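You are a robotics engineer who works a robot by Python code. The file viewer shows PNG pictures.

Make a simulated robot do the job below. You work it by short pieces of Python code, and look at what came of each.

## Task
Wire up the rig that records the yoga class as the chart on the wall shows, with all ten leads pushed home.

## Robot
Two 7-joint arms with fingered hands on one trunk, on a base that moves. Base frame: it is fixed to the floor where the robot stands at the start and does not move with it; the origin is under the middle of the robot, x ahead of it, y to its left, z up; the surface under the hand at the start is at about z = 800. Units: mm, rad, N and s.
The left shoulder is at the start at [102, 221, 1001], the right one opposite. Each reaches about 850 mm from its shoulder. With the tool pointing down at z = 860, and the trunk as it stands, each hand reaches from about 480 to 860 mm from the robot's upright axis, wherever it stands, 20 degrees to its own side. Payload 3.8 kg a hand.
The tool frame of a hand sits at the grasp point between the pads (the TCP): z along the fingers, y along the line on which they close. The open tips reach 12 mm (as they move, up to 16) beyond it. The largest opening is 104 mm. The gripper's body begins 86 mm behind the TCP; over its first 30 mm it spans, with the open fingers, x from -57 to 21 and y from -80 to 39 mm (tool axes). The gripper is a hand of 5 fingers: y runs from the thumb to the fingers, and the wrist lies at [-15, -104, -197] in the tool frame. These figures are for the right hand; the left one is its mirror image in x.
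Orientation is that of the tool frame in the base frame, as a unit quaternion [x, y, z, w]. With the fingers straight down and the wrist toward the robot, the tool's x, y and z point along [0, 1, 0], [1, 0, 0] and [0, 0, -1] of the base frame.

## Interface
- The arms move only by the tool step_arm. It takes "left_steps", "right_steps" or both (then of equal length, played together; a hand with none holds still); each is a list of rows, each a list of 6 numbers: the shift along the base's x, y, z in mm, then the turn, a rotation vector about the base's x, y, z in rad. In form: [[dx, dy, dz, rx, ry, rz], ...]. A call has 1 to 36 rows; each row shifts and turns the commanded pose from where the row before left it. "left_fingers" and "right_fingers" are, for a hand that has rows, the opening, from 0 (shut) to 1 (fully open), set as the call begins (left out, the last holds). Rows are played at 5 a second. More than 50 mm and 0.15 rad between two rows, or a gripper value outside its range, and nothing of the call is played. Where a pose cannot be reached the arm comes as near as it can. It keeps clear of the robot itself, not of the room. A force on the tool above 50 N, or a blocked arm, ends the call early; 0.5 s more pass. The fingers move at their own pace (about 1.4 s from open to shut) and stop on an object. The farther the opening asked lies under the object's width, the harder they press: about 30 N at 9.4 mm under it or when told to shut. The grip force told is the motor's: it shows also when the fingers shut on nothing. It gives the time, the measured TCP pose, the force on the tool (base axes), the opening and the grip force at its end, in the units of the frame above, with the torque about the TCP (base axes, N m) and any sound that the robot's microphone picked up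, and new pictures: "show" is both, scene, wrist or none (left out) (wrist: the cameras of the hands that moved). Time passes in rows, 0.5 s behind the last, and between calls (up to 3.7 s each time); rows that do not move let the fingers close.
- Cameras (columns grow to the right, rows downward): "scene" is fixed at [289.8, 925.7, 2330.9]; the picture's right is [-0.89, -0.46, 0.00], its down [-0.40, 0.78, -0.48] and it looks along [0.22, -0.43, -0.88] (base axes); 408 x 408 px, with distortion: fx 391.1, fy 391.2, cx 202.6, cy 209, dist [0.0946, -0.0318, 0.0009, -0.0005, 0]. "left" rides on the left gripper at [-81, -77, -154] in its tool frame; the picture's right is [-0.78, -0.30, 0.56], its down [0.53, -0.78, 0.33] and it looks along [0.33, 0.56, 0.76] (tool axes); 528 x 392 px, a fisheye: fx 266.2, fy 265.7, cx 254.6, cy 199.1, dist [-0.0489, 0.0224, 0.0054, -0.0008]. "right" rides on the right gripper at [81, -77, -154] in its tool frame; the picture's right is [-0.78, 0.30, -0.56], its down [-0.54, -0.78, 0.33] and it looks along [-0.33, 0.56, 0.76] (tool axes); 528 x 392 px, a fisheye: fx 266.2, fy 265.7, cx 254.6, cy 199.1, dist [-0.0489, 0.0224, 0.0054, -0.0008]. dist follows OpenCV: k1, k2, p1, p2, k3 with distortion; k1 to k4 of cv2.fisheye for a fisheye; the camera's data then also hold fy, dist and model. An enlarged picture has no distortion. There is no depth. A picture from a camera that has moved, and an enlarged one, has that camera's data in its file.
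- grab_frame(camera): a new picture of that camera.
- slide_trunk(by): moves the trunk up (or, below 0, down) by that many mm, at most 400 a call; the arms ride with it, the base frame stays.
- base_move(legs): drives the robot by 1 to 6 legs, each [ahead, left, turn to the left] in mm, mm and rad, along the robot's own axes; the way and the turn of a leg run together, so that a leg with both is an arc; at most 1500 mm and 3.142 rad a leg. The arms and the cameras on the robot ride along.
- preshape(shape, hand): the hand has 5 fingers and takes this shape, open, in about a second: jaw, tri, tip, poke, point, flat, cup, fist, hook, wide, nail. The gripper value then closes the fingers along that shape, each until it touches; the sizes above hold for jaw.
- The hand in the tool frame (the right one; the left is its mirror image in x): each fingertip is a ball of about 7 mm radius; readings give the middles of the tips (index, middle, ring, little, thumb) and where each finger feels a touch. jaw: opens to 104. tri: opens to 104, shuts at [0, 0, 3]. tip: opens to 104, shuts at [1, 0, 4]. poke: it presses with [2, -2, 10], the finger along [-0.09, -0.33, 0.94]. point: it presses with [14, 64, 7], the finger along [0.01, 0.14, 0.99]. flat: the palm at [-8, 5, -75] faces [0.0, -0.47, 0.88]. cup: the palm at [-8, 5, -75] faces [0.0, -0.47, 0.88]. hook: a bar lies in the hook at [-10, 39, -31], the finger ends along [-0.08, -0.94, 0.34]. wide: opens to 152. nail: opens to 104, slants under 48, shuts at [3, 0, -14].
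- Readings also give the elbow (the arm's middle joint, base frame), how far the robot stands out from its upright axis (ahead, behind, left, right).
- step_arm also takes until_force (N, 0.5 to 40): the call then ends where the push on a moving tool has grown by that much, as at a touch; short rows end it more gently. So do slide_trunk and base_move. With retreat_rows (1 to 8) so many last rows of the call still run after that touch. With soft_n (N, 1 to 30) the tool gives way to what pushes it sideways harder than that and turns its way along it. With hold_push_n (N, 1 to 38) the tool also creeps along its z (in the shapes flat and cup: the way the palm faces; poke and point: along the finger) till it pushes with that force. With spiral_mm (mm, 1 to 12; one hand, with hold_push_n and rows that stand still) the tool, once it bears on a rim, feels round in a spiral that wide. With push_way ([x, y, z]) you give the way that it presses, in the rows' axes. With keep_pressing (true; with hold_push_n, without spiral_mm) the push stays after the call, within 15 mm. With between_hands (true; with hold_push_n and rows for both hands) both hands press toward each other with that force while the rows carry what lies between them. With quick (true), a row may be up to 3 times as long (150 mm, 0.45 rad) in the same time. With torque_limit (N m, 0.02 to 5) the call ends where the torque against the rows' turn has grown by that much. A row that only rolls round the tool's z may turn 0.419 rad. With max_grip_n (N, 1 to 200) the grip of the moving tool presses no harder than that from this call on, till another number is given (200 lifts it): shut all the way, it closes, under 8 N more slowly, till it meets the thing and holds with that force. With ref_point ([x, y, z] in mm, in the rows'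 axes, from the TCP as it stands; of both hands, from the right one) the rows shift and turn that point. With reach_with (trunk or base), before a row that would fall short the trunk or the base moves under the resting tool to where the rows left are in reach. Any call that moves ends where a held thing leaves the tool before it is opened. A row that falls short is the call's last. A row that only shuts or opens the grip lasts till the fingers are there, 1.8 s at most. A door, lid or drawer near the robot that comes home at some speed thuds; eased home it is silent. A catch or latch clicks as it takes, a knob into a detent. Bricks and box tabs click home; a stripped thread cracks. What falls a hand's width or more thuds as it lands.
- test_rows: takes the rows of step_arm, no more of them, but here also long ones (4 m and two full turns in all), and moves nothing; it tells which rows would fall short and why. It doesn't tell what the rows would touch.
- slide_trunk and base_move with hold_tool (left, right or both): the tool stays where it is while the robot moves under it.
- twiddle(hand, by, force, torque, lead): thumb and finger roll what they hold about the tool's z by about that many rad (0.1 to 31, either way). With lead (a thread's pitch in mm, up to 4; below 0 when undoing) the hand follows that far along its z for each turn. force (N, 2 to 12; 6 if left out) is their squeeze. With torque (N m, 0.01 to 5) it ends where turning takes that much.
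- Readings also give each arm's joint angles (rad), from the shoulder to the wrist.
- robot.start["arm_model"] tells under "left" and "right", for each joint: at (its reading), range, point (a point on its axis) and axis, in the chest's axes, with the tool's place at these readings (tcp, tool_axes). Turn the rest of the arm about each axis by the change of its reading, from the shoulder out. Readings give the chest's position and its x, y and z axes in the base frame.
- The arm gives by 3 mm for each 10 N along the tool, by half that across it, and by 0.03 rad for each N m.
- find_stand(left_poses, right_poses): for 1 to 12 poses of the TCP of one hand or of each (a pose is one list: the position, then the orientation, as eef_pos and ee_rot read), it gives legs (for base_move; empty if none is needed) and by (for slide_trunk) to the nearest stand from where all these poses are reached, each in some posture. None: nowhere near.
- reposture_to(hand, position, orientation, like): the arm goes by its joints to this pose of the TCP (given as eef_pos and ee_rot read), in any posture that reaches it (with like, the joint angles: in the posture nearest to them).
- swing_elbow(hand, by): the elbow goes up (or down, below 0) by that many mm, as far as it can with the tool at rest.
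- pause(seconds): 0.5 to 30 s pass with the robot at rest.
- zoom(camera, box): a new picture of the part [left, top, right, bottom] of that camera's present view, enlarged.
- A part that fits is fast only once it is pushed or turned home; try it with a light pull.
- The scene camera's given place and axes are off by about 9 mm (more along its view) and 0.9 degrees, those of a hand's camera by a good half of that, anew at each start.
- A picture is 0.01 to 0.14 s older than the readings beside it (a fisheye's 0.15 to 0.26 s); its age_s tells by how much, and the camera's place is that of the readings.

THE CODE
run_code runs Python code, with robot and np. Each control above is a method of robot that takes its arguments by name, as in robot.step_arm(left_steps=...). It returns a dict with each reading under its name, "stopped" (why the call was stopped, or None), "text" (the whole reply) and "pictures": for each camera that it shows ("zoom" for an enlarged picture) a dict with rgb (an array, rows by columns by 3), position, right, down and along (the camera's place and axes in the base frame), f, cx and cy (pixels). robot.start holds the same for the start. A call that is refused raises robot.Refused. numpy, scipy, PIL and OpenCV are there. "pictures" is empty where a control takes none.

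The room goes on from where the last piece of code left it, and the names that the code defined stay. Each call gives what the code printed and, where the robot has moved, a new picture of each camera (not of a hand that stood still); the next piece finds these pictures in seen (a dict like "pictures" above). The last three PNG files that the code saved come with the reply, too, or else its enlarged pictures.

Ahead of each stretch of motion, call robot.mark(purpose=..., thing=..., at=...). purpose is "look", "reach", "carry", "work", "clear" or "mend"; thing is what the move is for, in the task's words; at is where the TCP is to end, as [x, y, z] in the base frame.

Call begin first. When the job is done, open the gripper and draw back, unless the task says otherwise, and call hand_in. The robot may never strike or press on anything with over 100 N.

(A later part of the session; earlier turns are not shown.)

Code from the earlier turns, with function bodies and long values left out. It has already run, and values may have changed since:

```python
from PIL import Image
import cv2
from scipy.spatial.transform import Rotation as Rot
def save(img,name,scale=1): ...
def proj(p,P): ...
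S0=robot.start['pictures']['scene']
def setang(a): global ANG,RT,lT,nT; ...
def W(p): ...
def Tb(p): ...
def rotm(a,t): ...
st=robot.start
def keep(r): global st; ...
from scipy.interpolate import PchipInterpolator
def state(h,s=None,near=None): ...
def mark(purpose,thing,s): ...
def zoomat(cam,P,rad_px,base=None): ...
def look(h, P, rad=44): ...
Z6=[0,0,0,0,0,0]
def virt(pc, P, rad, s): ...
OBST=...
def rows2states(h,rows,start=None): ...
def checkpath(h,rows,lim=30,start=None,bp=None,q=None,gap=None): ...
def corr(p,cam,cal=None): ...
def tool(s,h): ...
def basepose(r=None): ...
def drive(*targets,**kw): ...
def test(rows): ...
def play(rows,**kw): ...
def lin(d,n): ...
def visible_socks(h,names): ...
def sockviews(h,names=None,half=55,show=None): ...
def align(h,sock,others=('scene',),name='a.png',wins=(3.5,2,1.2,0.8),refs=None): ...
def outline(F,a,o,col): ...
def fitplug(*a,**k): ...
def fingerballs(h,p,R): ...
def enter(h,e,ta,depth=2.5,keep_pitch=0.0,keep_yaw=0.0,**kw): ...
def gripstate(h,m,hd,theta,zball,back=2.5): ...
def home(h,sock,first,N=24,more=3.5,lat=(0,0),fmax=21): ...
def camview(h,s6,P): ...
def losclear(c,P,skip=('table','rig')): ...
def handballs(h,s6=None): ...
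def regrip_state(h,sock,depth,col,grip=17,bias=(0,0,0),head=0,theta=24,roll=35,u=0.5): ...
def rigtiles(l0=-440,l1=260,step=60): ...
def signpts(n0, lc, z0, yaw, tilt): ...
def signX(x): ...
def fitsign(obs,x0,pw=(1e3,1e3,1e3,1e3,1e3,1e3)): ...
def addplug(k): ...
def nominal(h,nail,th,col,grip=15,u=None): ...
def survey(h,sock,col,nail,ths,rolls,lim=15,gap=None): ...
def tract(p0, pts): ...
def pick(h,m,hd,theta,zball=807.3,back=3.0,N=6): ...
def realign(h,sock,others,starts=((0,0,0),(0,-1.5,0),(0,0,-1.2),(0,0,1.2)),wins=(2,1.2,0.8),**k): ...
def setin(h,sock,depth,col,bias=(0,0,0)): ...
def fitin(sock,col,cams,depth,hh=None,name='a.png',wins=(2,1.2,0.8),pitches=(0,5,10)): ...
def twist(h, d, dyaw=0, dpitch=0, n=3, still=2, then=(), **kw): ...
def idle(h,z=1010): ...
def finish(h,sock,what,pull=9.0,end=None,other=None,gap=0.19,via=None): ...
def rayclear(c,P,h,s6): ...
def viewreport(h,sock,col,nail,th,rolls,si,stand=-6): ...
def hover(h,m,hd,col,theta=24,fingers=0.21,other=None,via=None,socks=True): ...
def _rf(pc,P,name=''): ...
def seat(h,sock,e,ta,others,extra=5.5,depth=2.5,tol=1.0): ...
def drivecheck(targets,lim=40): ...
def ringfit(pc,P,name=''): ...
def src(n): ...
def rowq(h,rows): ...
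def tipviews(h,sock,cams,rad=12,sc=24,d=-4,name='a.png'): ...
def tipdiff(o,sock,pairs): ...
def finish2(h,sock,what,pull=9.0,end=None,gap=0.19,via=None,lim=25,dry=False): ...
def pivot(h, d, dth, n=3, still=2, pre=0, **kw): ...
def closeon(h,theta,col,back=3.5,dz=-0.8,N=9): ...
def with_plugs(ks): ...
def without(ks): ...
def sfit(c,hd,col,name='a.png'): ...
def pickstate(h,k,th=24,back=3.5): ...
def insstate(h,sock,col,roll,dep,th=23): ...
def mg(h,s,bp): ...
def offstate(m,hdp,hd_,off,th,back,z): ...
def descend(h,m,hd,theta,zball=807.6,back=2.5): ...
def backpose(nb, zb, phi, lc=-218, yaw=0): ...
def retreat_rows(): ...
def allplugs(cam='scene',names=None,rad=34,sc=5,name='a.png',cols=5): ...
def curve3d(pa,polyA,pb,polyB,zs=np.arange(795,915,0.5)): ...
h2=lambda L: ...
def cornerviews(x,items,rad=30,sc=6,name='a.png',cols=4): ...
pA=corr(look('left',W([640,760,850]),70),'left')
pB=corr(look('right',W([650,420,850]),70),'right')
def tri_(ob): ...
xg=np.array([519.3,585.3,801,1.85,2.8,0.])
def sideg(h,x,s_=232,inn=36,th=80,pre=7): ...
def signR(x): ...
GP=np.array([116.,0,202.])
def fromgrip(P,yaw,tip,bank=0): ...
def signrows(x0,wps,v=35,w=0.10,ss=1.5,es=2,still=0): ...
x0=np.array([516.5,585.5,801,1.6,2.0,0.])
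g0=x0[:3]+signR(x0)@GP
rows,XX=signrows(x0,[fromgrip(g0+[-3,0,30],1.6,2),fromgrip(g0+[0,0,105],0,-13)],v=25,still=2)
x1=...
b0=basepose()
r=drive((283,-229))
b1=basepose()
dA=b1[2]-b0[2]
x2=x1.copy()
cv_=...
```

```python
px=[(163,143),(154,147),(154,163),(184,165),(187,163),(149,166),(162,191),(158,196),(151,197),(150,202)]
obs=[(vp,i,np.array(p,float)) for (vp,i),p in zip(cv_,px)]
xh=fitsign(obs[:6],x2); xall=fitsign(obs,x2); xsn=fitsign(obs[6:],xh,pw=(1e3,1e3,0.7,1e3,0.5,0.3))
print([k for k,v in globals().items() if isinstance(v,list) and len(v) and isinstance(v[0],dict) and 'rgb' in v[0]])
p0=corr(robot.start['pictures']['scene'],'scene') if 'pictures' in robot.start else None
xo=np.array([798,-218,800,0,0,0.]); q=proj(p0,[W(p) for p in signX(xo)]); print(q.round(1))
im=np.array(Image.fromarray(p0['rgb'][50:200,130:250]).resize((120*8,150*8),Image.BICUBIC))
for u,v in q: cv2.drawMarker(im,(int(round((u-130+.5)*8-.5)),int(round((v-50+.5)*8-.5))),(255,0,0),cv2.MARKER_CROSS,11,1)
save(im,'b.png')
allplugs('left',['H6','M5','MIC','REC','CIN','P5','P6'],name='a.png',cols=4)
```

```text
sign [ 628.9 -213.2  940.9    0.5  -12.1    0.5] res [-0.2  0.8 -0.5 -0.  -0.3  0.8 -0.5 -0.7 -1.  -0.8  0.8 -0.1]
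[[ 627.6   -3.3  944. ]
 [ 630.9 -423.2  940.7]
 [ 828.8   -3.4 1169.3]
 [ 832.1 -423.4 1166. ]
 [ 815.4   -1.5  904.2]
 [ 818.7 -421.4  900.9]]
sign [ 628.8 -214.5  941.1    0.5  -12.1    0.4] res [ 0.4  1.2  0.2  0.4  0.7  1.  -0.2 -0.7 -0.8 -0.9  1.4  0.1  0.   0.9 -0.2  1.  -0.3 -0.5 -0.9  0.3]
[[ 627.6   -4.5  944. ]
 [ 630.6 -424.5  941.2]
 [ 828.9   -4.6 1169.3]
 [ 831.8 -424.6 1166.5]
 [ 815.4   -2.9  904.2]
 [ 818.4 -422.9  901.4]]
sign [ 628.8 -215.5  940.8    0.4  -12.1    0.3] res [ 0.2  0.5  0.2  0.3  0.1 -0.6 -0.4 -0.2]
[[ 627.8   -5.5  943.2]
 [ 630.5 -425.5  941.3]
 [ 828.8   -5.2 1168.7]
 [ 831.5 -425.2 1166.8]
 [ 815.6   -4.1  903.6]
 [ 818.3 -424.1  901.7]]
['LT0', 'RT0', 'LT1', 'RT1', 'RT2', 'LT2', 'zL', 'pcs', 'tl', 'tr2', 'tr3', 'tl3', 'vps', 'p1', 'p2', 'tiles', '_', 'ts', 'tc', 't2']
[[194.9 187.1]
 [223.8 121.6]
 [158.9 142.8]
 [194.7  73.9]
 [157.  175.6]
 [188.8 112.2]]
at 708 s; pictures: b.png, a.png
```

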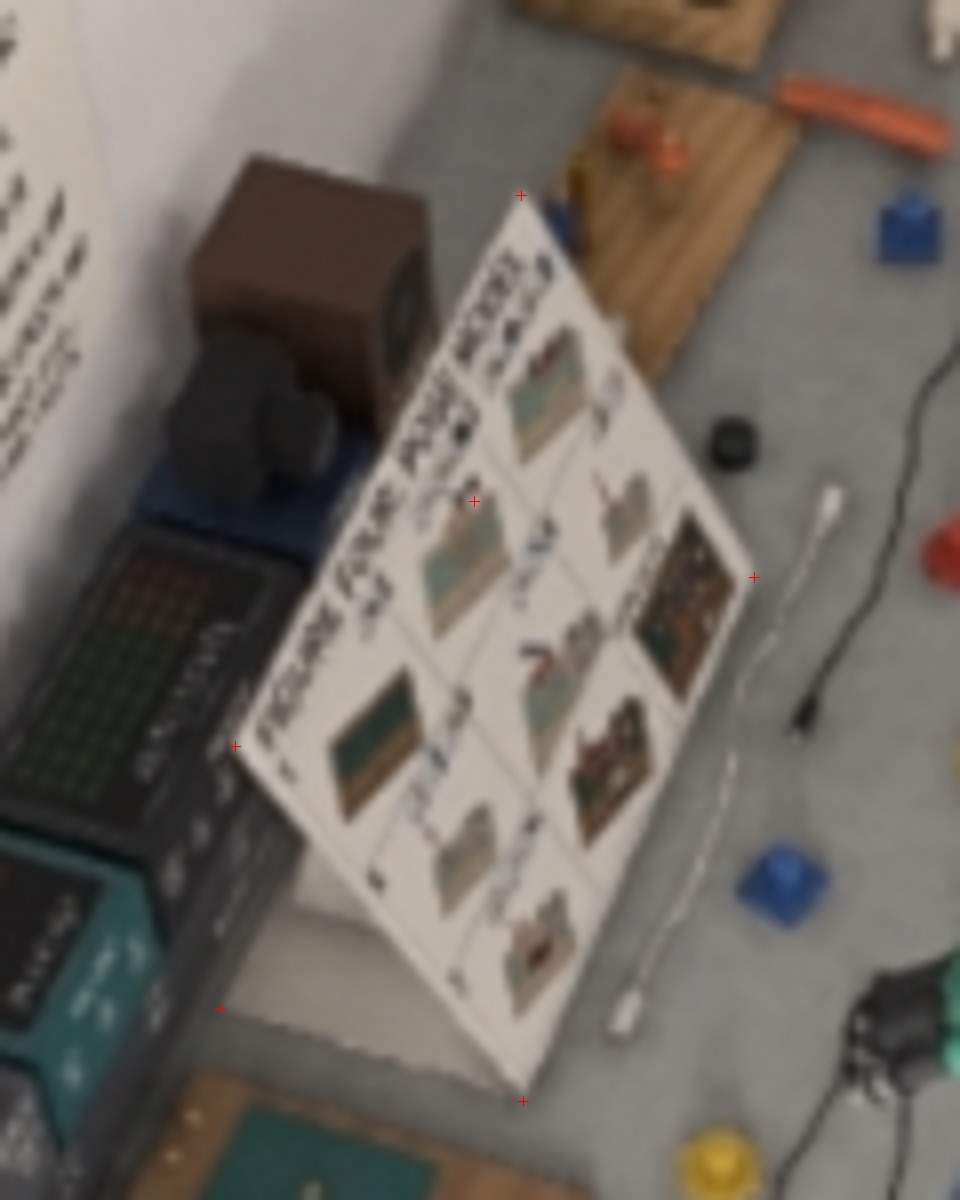

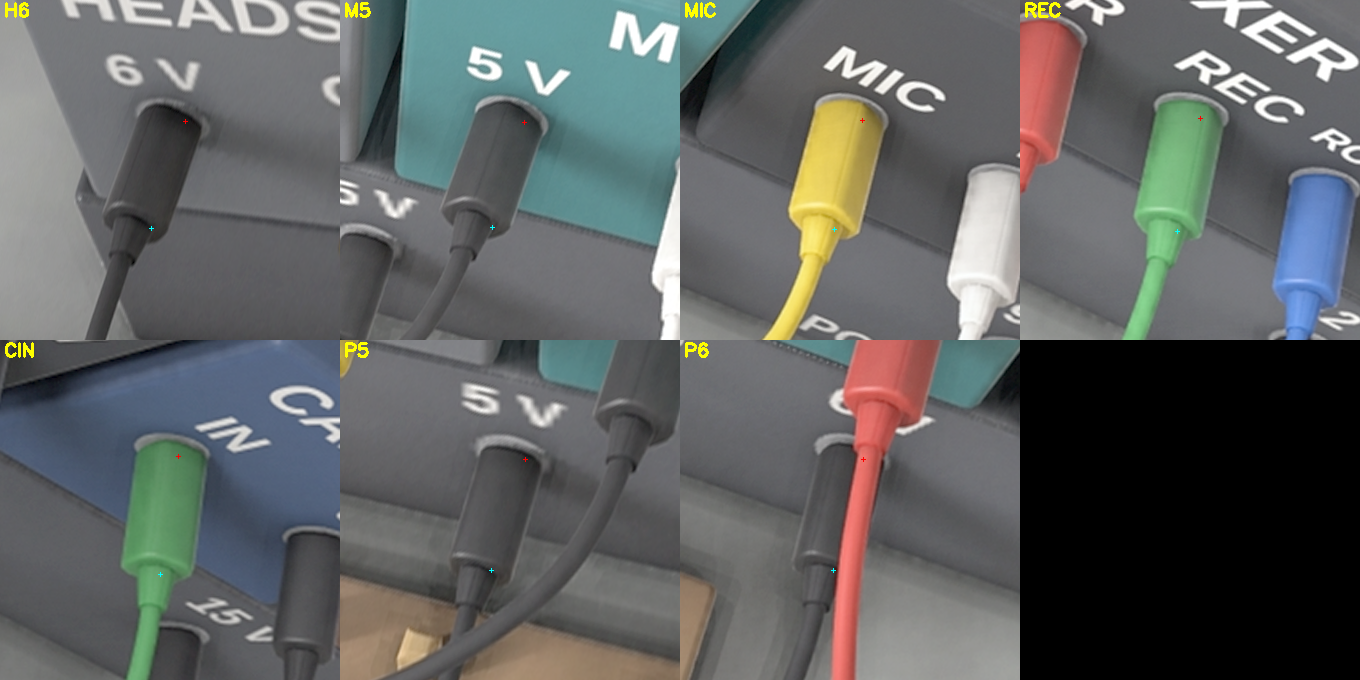

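```python
def ray_(pc,uv): 
    d=np.array(pc['along'])+np.array(pc['right'])*(uv[0]-pc['cx'])/pc['f']+np.array(pc['down'])*(uv[1]-pc['cy'])/pc['f']; return Tb(pc['position']),Tb(d)
xp=np.array([519.4,585.1,801.3,1.8,2.8,-0.1]); Rp_=signR(xp)
for pc,toe,ups in ((pA,(497/1.6,333/1.6),[(765/1.6,343/1.6)]),(pB,(365/1.6,357/1.6),[(160/1.6,355/1.6)])):
    o_,d_=ray_(pc,toe); o_=(o_-xp[:3])@Rp_; d_=d_@Rp_; P=o_+d_*(3-o_[2])/d_[2]; print('toe',P.round(1))
    for u in ups:
        o2,d2=ray_(pc,u); o2=(o2-xp[:3])@Rp_; d2=d2@Rp_; print('  up',(o2+d2*(P[1]-o2[1])/d2[1]).round(1))
pS=corr(zoomat('scene',W([740,-120,980]),36,S0),'scene'); save((255*(pS['rgb']/255.)**0.6).astype(np.uint8),'a.png',2.2)
```

```text
toe [182.1 127.5   3. ]
  up [149.2 127.5 114. ]
toe [ 181.8 -128.3    3. ]
  up [ 154.7 -128.3   94.8]
at 708 s; pictures: a.png
```

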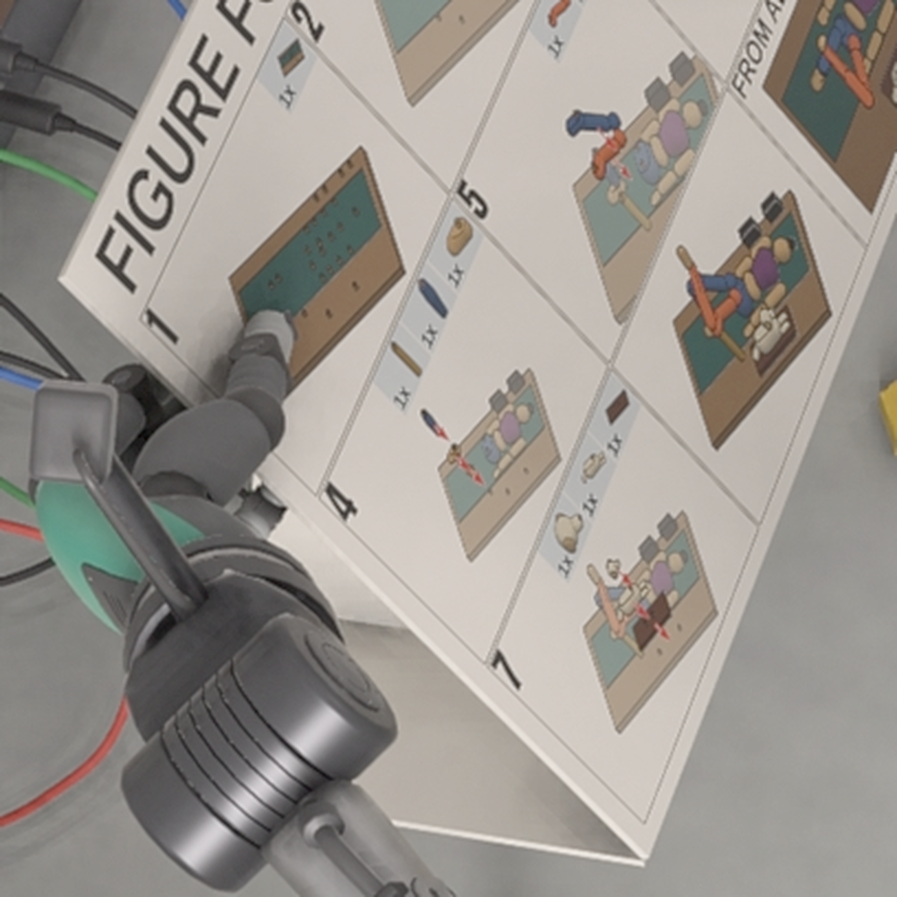

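```python
def backpose(nb,zb,phi,lc=-235,yaw=0):
    return np.array([nb-192*np.cos(np.radians(phi)),lc,zb+192*np.sin(np.radians(phi)),yaw,-phi,0])
xw=np.array([628.8,-215.3,941,0.45,-12.1,0.4])
rows,XX=signrows(xw,[backpose(807,884,20,-226),backpose(800,842,29,-234),backpose(802,812,31.5)],v=25,w=0.09,still=2)
def edge(x): return (x[:3]+signR(x)@np.array([192,0,0.]))
def knobgap(x):
    b=edge(x); ph=np.radians(-x[4]); out=[]
    for n_,z_ in ((711,844),(728,811)):
        if n_>=x[0]: out.append(round(float((b[2]+(b[0]-n_)*np.tan(ph)-z_)*np.cos(ph))))
        else: out.append(round(float(np.hypot(x[0]-n_,max(0,x[2]-z_)))))
    return out
for x in XX: print(x.round(1),edge(x).round(1),knobgap(x))
OB_sign={k:OBST.pop(k) for k in ('sign','signbase','signrib') if k in OBST}
for hh in ('left','right'): checkpath(hh,rows[hh+'_steps'],lim=60)
if test(rows):
    mark('carry','sign back to its place',rows2states('right',rows['right_steps'])[-1]); r=play(rows)
    for hh in ('left','right'): print(hh,r[hh+'_mean force'],r[hh+'_torque'])
    x3=XX[-1]
    cv_=cornerviews(x3,[('left',2),('left',3),('left',1),('right',3),('right',2),('right',0),('scene',0),('scene',1),('scene',2),('scene',3),('scene',4),('scene',5)],rad=30,sc=6)
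```

```text
[ 628.8 -215.3  941.     0.4  -12.1    0.4] [ 816.5 -213.8  900.8] [78, 106]
[ 627.9 -217.9  943.9    0.3  -13.8    0.3] [ 814.3 -216.8  898.1] [77, 105]
[ 626.5 -224.4  949.     0.   -18.6    0. ] [ 808.5 -224.3  887.7] [73, 98]
[ 627.3 -229.2  948.8    0.   -23.1    0. ] [ 803.9 -229.2  873.4] [64, 87]
[ 629.9 -232.9  941.5    0.   -27.3    0. ] [ 800.4 -232.9  853.4] [49, 71]
[ 634.  -234.5  929.2    0.   -30.     0. ] [ 800.3 -234.5  833.2] [35, 55]
[ 637.2 -235.   917.1    0.   -31.2    0. ] [ 801.3 -235.   817.5] [24, 44]
[ 638.3 -235.   912.3    0.   -31.5    0. ] [ 802. -235.  812.] [20, 40]
left rows 9 joint margin 0.58 {}
right rows 9 joint margin 0.56 {}
test [9, 9] ['every row is in reach']
t=710.5 stopped=None base=[ 284.4 -214.     0.1]
 left [ 841.8  -59.6 1027.   -89.5   80.1   53.9] F=[ 0.   1.1 -1.4] gap=0.0 grip=23.6 q=[1.61, 1.15, -1.35, 1.64, 2.27, -1.01, 1.38]
 right [ 846.2 -408.2 1026.1   90.3   79.6   54. ] F=[ 0.2 -1.3 -1.5] gap=0.0 grip=23.8 q=[1.67, 1.19, -1.42, 1.55, 2.36, -1.09, 1.26]
 left_touch: [[-8.5, 0.7, 2.9], [9.6, -1.0, 3.0], [26.5, -3.7, 0.3], None, [-0.1, -2.3, 3.3]]
 right_touch: [[7.5, -1.2, 3.6], [-10.2, -2.2, 3.9], [-26.3, -4.2, 0.1], None, [-0.5, -3.5, 3.1]]
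left [-0.1, 1.05, -1.41] [-0.02, -0.13, -0.03]
right [0.33, -1.23, -1.49] [-0.01, -0.05, 0.03]
at 711 s; pictures: scene, right, left, a.png
```

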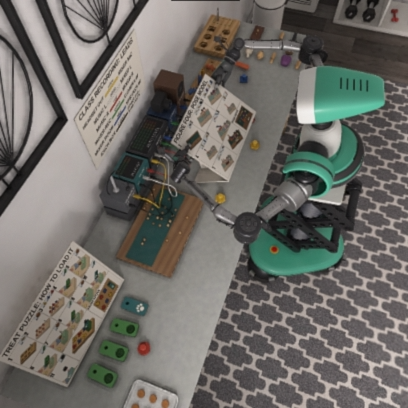

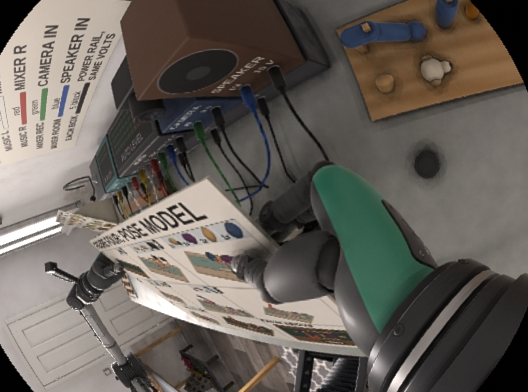

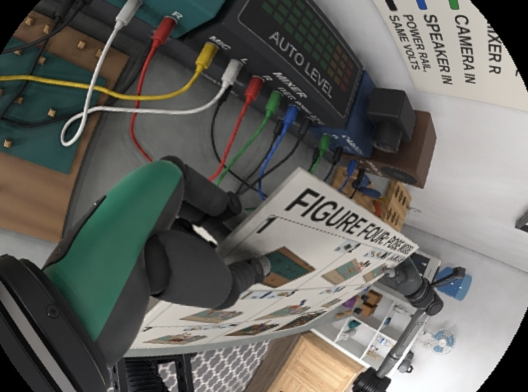

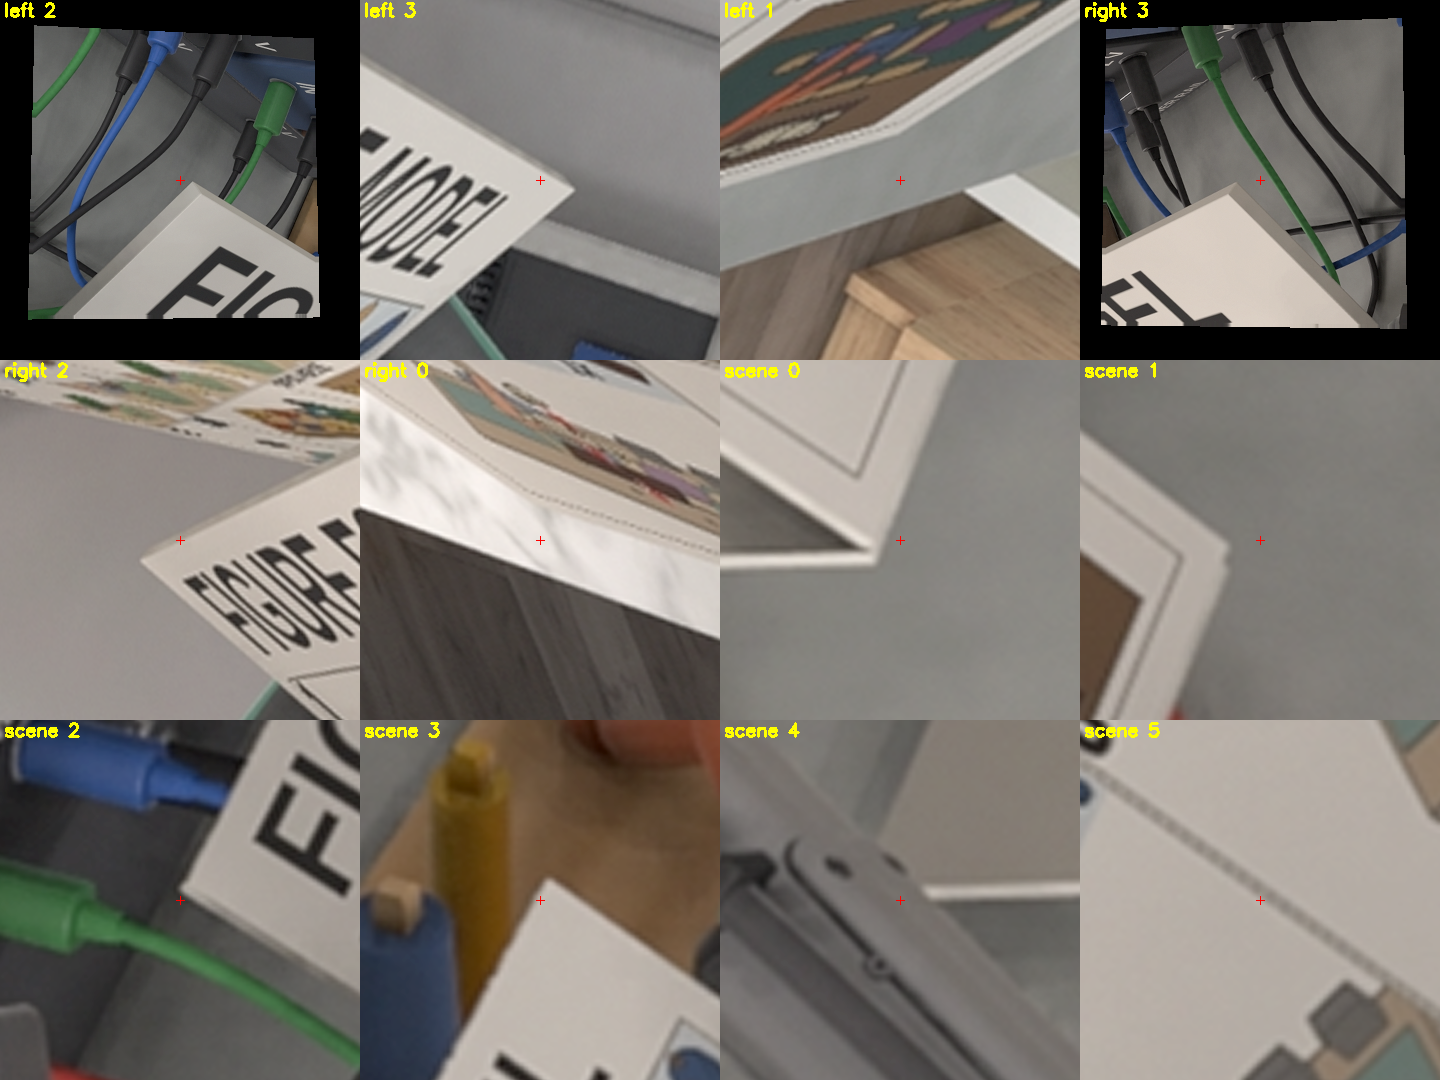

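```python
px=[(195,193),(215,191),(170,134),(149,195),(141,202),(166,142),(156,191),(149,188),(188,168),(190,158)]
obs=[(vp,i,np.array(p,float)) for (vp,i),p in zip(cv_,px)]
xh=fitsign(obs[:6],x3); xall=fitsign(obs,x3)
print(edge(xh),edge(xall),knobgap(xall))
pS=corr(zoomat('scene',W([790,-60,830]),36,S0),'scene'); save((255*(pS['rgb']/255.)**0.6).astype(np.uint8),'a.png',2.2)
```

```text
sign [ 643.7 -232.3  908.7    0.3  -29.3    0.2] res [ 0.9 -0.5 -0.6 -0.3 -0.8  0.8 -1.1 -0.4 -0.5 -0.1  1.5  0.4]
[[ 643.8  -22.3  910.8]
 [ 645.1 -442.3  909.3]
 [ 902.5  -22.  1066.7]
 [ 903.8 -442.  1065.3]
 [ 811.6  -21.4  817.4]
 [ 812.8 -441.4  816. ]]
sign [ 643.  -233.4  908.9    0.2  -29.3    0.1] res [ 1.2  0.2 -0.4  0.6 -0.2  1.6 -0.4  0.1  0.1  0.2  2.4  1.  -0.6 -0.2 -0.6  0.9 -1.1 -0.7 -1.7  0.3]
[[ 643.3  -23.4  910.6]
 [ 644.2 -443.4  909.8]
 [ 902.1  -23.1 1066.4]
 [ 903.  -443.1 1065.6]
 [ 811.   -22.9  817.1]
 [ 811.9 -442.9  816.3]]
[ 811.2 -231.4  814.9] [ 810.5 -232.9  815. ] [23, 44]
at 711 s; pictures: a.png
```

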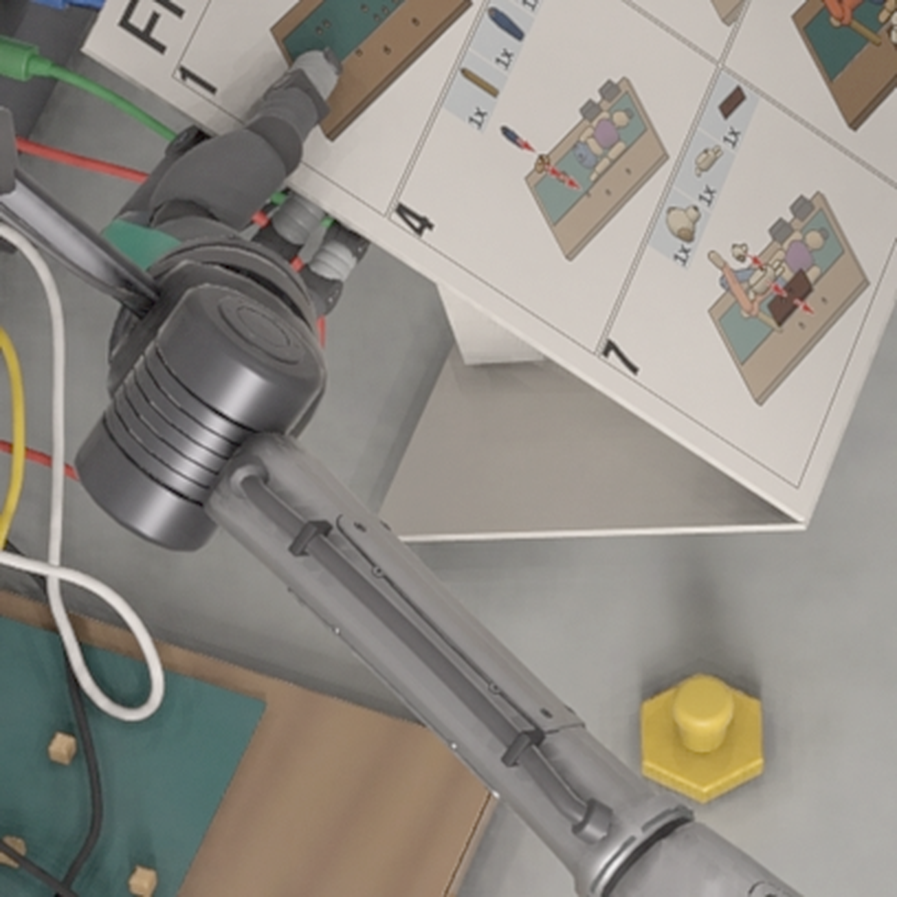

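```python
sL0,sR0=state('left'),state('right'); xa=xall.copy()
rw=[list(W([2.5,-0.5,-4.5]))+[0,0,0],list(W([3,-0.5,-4.5]))+[0,0,0],list(W([1.5,0,-2.5]))+[0,0,0]]+[list(W([0,0,-1.0]))+[0,0,0]]*8
mark('carry','sign back to its place',sR0+[7,-1,-15,0,0,0])
r=play({'left_steps':rw,'right_steps':rw},until_force=1.5)
print(state('left')-sL0,state('right')-sR0)
print([l for l in r['text'].split('\n') if 'fingertips' not in l][:6])
```

```text
t=712.6 stopped=stopped in row 8 (left hand): the force on the tool changed by as much as was asked; the commanded pose now lies on the row's line, as far along as the tool got base=[ 284.4 -214.     0.1]
 left [ 849.3  -61.7 1016.7  -89.5   80.1   53.9] F=[-0.1  0.2 -2. ] gap=0.0 grip=23.9 q=[1.62, 1.12, -1.39, 1.61, 2.29, -0.99, 1.35]
 right [ 853.2 -409.2 1016.4   90.4   79.8   54. ] F=[-0.1 -0.3 -0.5] gap=0.0 grip=24.0 q=[1.65, 1.16, -1.42, 1.52, 2.36, -1.09, 1.23]
 left_touch: [[-7.4, 0.1, 2.8], [9.9, -0.4, 2.4], [27.1, -2.5, -0.2], None, [0.7, -2.9, 2.7]]
 right_touch: [[4.8, -1.4, 4.2], [-11.2, -1.7, 4.4], [-26.4, -4.1, -0.4], None, [-0.1, -5.7, 3.5]]
 stopped in row 8 (left hand): the force on the tool changed by as much as was asked; the commanded pose now lies on the row's line, as far along as the tool got
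[  7.5  -2.1 -10.3   0.    0.    0. ] [ 6.9 -1.  -9.7  0.   0.2  0. ]
['time: 712.6', 'left_eef_pos: [849.3, 51.8, 1016.7]', 'left_ee_rot: [0.227, 0.707, -0.638, 0.206]', 'left_force: [-0.1, 0.2, -2.0]', 'left_torque: [-0.06, -0.17, -0.01]', 'left_finger_gap: 0.0']
at 713 s; pictures: scene, right, left
```

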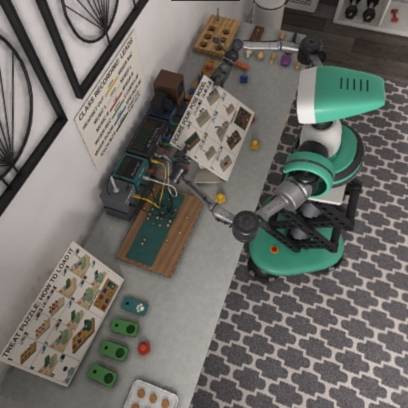

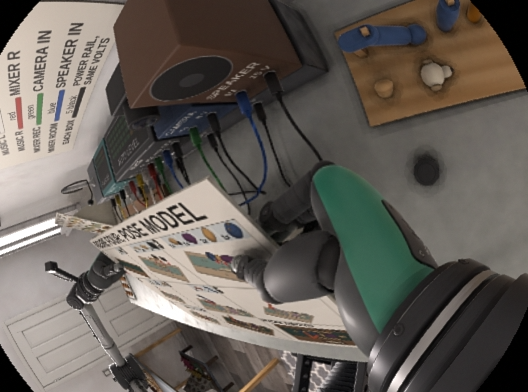

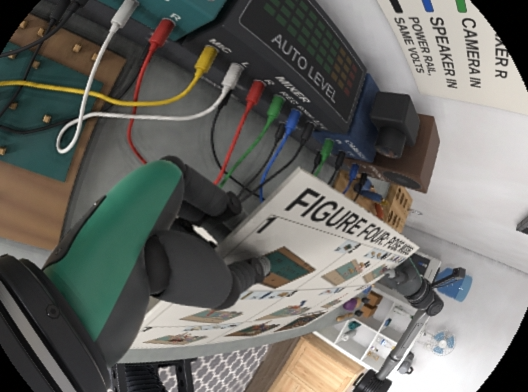

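```python
r=keep(robot.pause(seconds=0.6)); print(r['left_mean force'],r['right_mean force'],r['left_torque'],r['right_torque'],state('left'),state('right'))
x4=xa+[7.2,-1.5,-10,0,0,0]
cv_=cornerviews(x4,[('left',2),('left',3),('left',1),('right',3),('right',2),('right',0),('scene',0),('scene',1),('scene',2),('scene',3),('scene',4),('scene',5)],rad=30,sc=6)
pS=corr(zoomat('scene',W([820,-70,800]),34,S0),'scene'); vp=virt(pS,W([815,-70,800]),70,6); im=(255*(vp['rgb']/255.)**0.6).astype(np.uint8).copy()
for z_,c in ((0,(255,0,0)),):
    for l_ in (210,180,150,128):
        u,v=proj(vp,W(x4[:3]+signR(x4)@np.array([192,l_,3.])))[0]; cv2.drawMarker(im,(int(round(u)),int(round(v))),c,cv2.MARKER_CROSS,7,1)
save(im,'b.png')
```

```text
[-0.38, 0.24, -1.05] [0.02, 0.05, -1.31] [0.01, -0.2, -0.01] [0.06, -0.08, -0.07] [ 849.3  -61.6 1016.8  -89.7   80.2   53.9] [ 853.1 -409.1 1016.5   90.4   79.8   54. ]
at 713 s; pictures: scene, a.png, b.png
```

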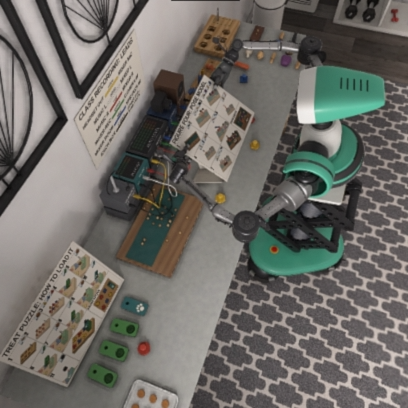

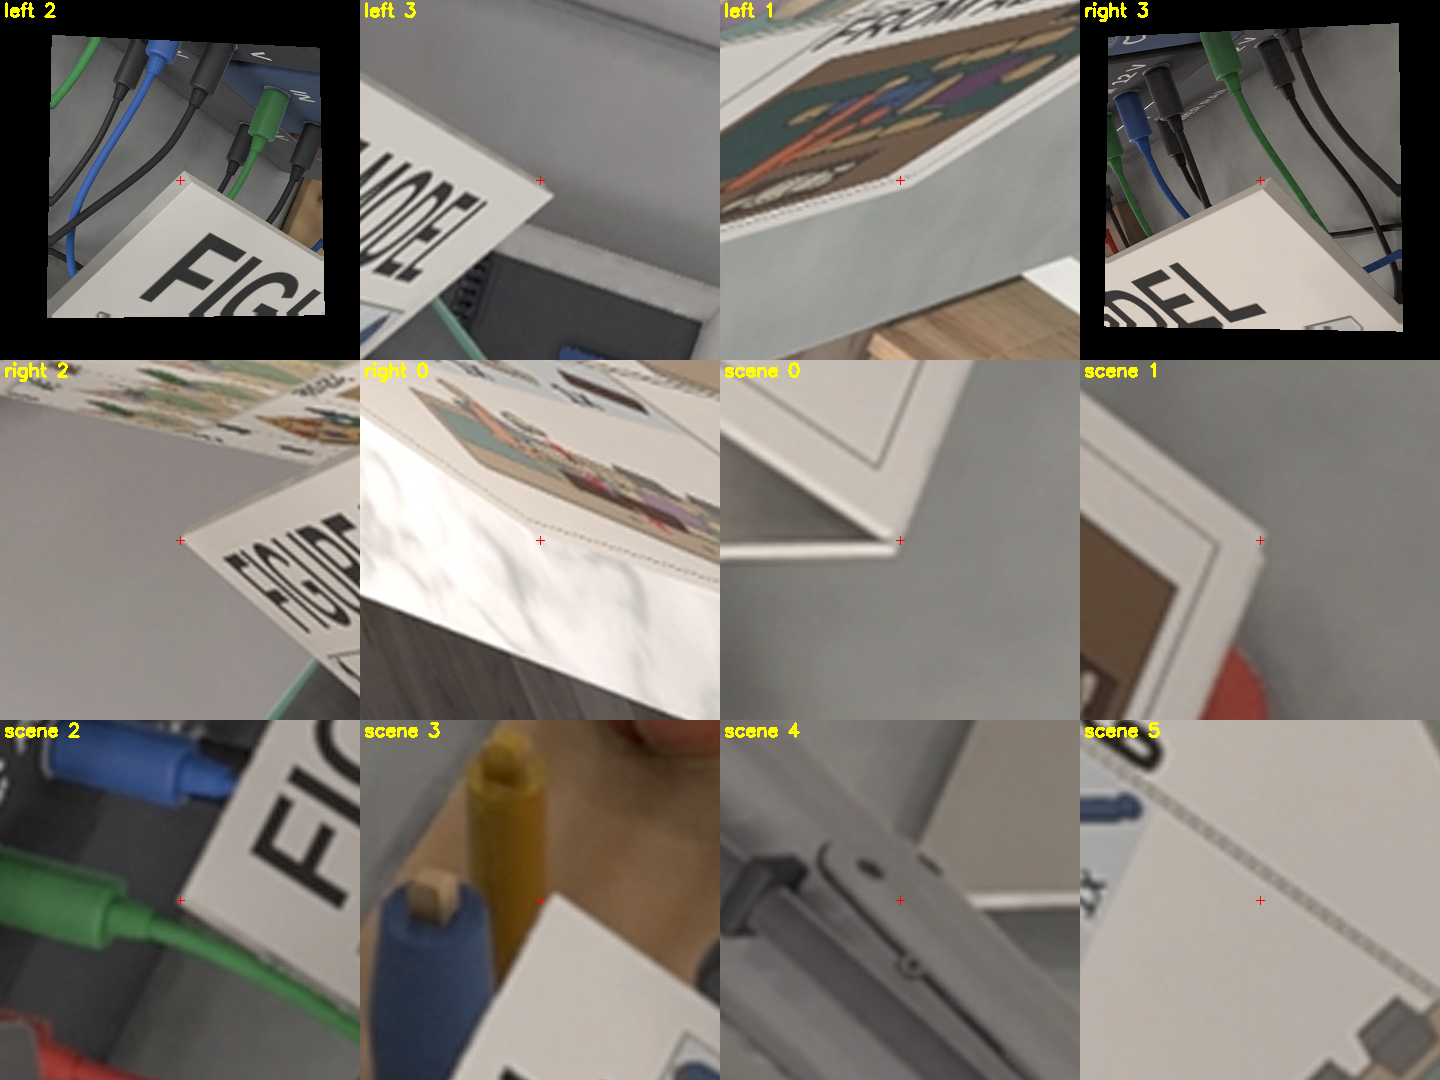

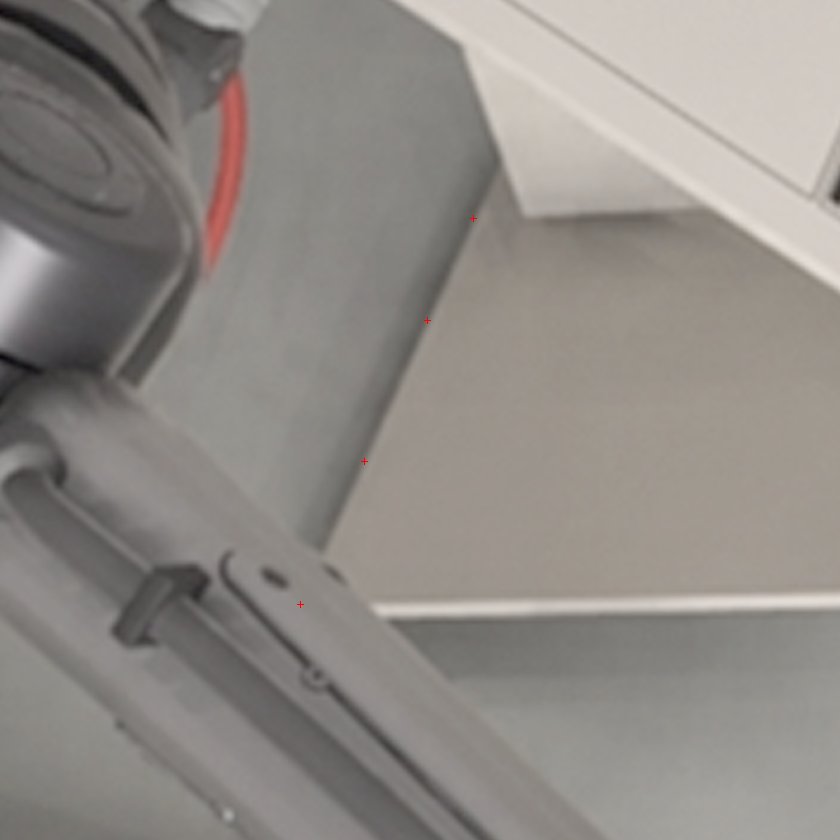

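```python
def both(d,n=1,still=2,**kw):
    rw=lin(d,n)+[Z6]*still; r=play({'left_steps':rw,'right_steps':rw},**kw)
    if 'left_mean force' in r: print('mean',r['left_mean force'],r['right_mean force'],'sum',Tb(np.add(r['left_mean force'],r['right_mean force'])).round(2),'torque',r['left_torque'],r['right_torque'])
    return r
r=both([2,0,-2.5]); print(state('left')-sL0,state('right')-sR0)
```

```text
t=713.8 stopped=None base=[ 284.4 -214.     0.1]
 left [ 851.   -62.3 1015.5  -89.7   80.2   53.9] F=[-0.  -0.1 -1.6] gap=0.0 grip=24.0 q=[1.61, 1.12, -1.39, 1.6, 2.29, -0.99, 1.34]
 right [ 853.6 -409.8 1016.5   90.4   79.8   54. ] F=[ 0.2 -0.1 -1.7] gap=0.0 grip=24.4 q=[1.64, 1.16, -1.42, 1.51, 2.36, -1.08, 1.23]
 left_touch: [[-7.8, -0.1, 3.2], [10.5, -1.0, 3.9], [27.5, -2.2, -0.3], None, [0.3, -3.8, 3.8]]
 right_touch: [[4.0, -1.2, 3.7], [-11.4, -1.9, 3.6], [-26.7, -4.0, 0.4], None, [-0.9, -5.2, 2.6]]
mean [-0.02, -0.1, -1.55] [0.19, -0.07, -1.68] sum [ 0.1 -0.2 -3.2] torque [0.01, -0.15, -0.04] [0.03, -0.09, -0.04]
[  9.1  -2.7 -11.5  -0.1   0.1  -0. ] [ 7.4 -1.6 -9.6  0.   0.2  0. ]
at 714 s; pictures: scene
```

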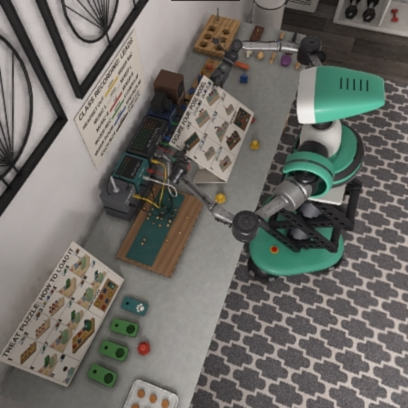

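```python
r=both([1,0,-3.2]); print(state('left')-sL0,state('right')-sR0)
```

```text
t=714.5 stopped=None base=[ 284.4 -214.     0.1]
 left [ 851.9  -61.  1011.9  -89.4   80.1   53.9] F=[-0.5  1.5 -0.8] gap=0.0 grip=24.1 q=[1.61, 1.11, -1.39, 1.59, 2.29, -0.99, 1.34]
 right [ 854.9 -408.3 1013.    90.6   80.1   54. ] F=[ 1.2 -0.9  0.5] gap=0.0 grip=24.3 q=[1.64, 1.15, -1.42, 1.5, 2.36, -1.08, 1.22]
 left_touch: [[-7.7, -0.6, 2.6], [9.5, -0.9, 2.2], [26.4, -2.4, -0.2], None, [-0.8, -2.9, 2.8]]
 right_touch: [[5.2, -1.0, 3.1], [-10.8, -3.1, 3.8], [-26.4, -4.1, -0.3], None, [-1.0, -4.8, 3.6]]
mean [-0.7, 1.38, -0.77] [1.33, -0.76, 0.46] sum [ 0.7  0.5 -0.3] torque [0.0, -0.12, -0.06] [0.01, 0.01, -0.03]
[ 10.1  -1.5 -15.1   0.1   0.1  -0. ] [  8.7  -0.2 -13.1   0.3   0.5   0. ]
at 715 s; pictures: scene
```

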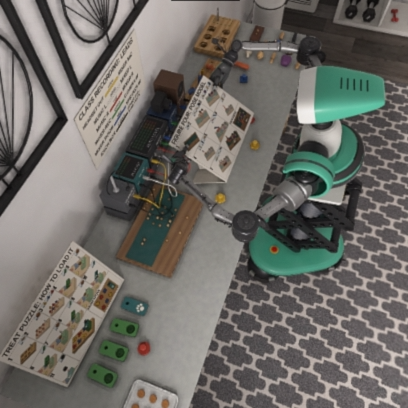

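```python
x5=backpose(820,800,29.5,-234.3,0.2); sL5,sR5=state('left'),state('right')
rows,XX=signrows(x5,[backpose(852,800.5,24.3),backpose(902,800.7,17.5)],v=5,w=0.05,ss=1.5,es=1.5,still=2)
for x in XX[::2]: print(x.round(1),edge(x).round(1),knobgap(x))
for hh in ('left','right'): checkpath(hh,rows[hh+'_steps'],lim=60)
if test(rows):
    mark('carry','sign back to its place',rows2states('right',rows['right_steps'])[-1]); r=play(rows,until_force=7)
    if 'left_mean force' in r: print('mean',r['left_mean force'],r['right_mean force'],'sum',Tb(np.add(r['left_mean force'],r['right_mean force'])).round(2),'torque',r['left_torque'],r['right_torque'])
    x6=XX[-1]; print('planned',rows2states('left',rows['left_steps'],sL5)[-1],rows2states('right',rows['right_steps'],sR5)[-1])
    cv_=cornerviews(x6,[('left',2),('left',3),('left',1),('right',3),('right',2),('right',0),('scene',0),('scene',1),('scene',2),('scene',3),('scene',4),('scene',5)],rad=30,sc=6)
    pL=corr(look('left',W([950,-150,830]),100),'left'); pR=corr(look('right',W([950,-330,830]),100),'right')
    save((255*(np.hstack([pL['rgb'],pR['rgb']])/255.)**0.7).astype(np.uint8),'b.png',1.6)
```

```text
[ 652.9 -234.3  894.5    0.2  -29.5    0. ] [ 820.  -233.7  800. ] [15, 36]
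[ 665.2 -234.8  886.6    0.1  -26.7    0. ] [ 836.7 -234.6  800.4] [18, 39]
[ 682.9 -235.   876.     0.   -23.2    0. ] [ 859.4 -235.   800.4] [18, 42]
[ 700.1 -235.   866.7    0.   -20.2    0. ] [ 880.3 -235.   800.3] [18, 43]
[ 716.3 -235.   859.4    0.   -17.8    0. ] [ 899.1 -235.   800.6] [16, 43]
left rows 11 joint margin 0.68 {}
right rows 11 joint margin 0.60 {'model': (42.8, 'lMCP', 9)}
test [11, 11] ['every row is in reach']
t=716.9 stopped=None base=[ 284.4 -214.     0.1]
 left [ 889.5  -62.7 1014.2  -89.7   79.7   42.2] F=[ 0.2  0.6 -1.1] gap=0.0 grip=23.7 q=[1.56, 1.04, -1.34, 1.49, 2.27, -0.9, 1.14]
 right [ 890.2 -410.4 1017.    90.4   79.9   42.4] F=[-0.9 -1.   1.3] gap=0.0 grip=23.5 q=[1.58, 1.09, -1.36, 1.41, 2.37, -0.99, 1.03]
 left_touch: [[-8.8, 1.0, 3.6], [10.2, -2.1, 2.6], [27.8, -3.7, -1.3], None, [0.3, -3.4, 2.7]]
 right_touch: [[5.0, -0.7, 4.3], [-9.6, -3.5, 2.9], [-25.5, -4.8, -0.6], None, [-0.9, -5.4, 3.1]]
mean [0.12, 0.63, -1.05] [-0.72, -1.14, 1.3] sum [-0.7 -0.4  0.2] torque [-0.04, 0.0, -0.03] [0.0, 0.07, -0.05]
planned [ 889.8  -62.4 1014.7  -89.7   80.2   41.9] [ 891.2 -409.7 1016.2   90.3   80.    42. ]
at 717 s; pictures: scene, right, left, a.png, b.png
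```

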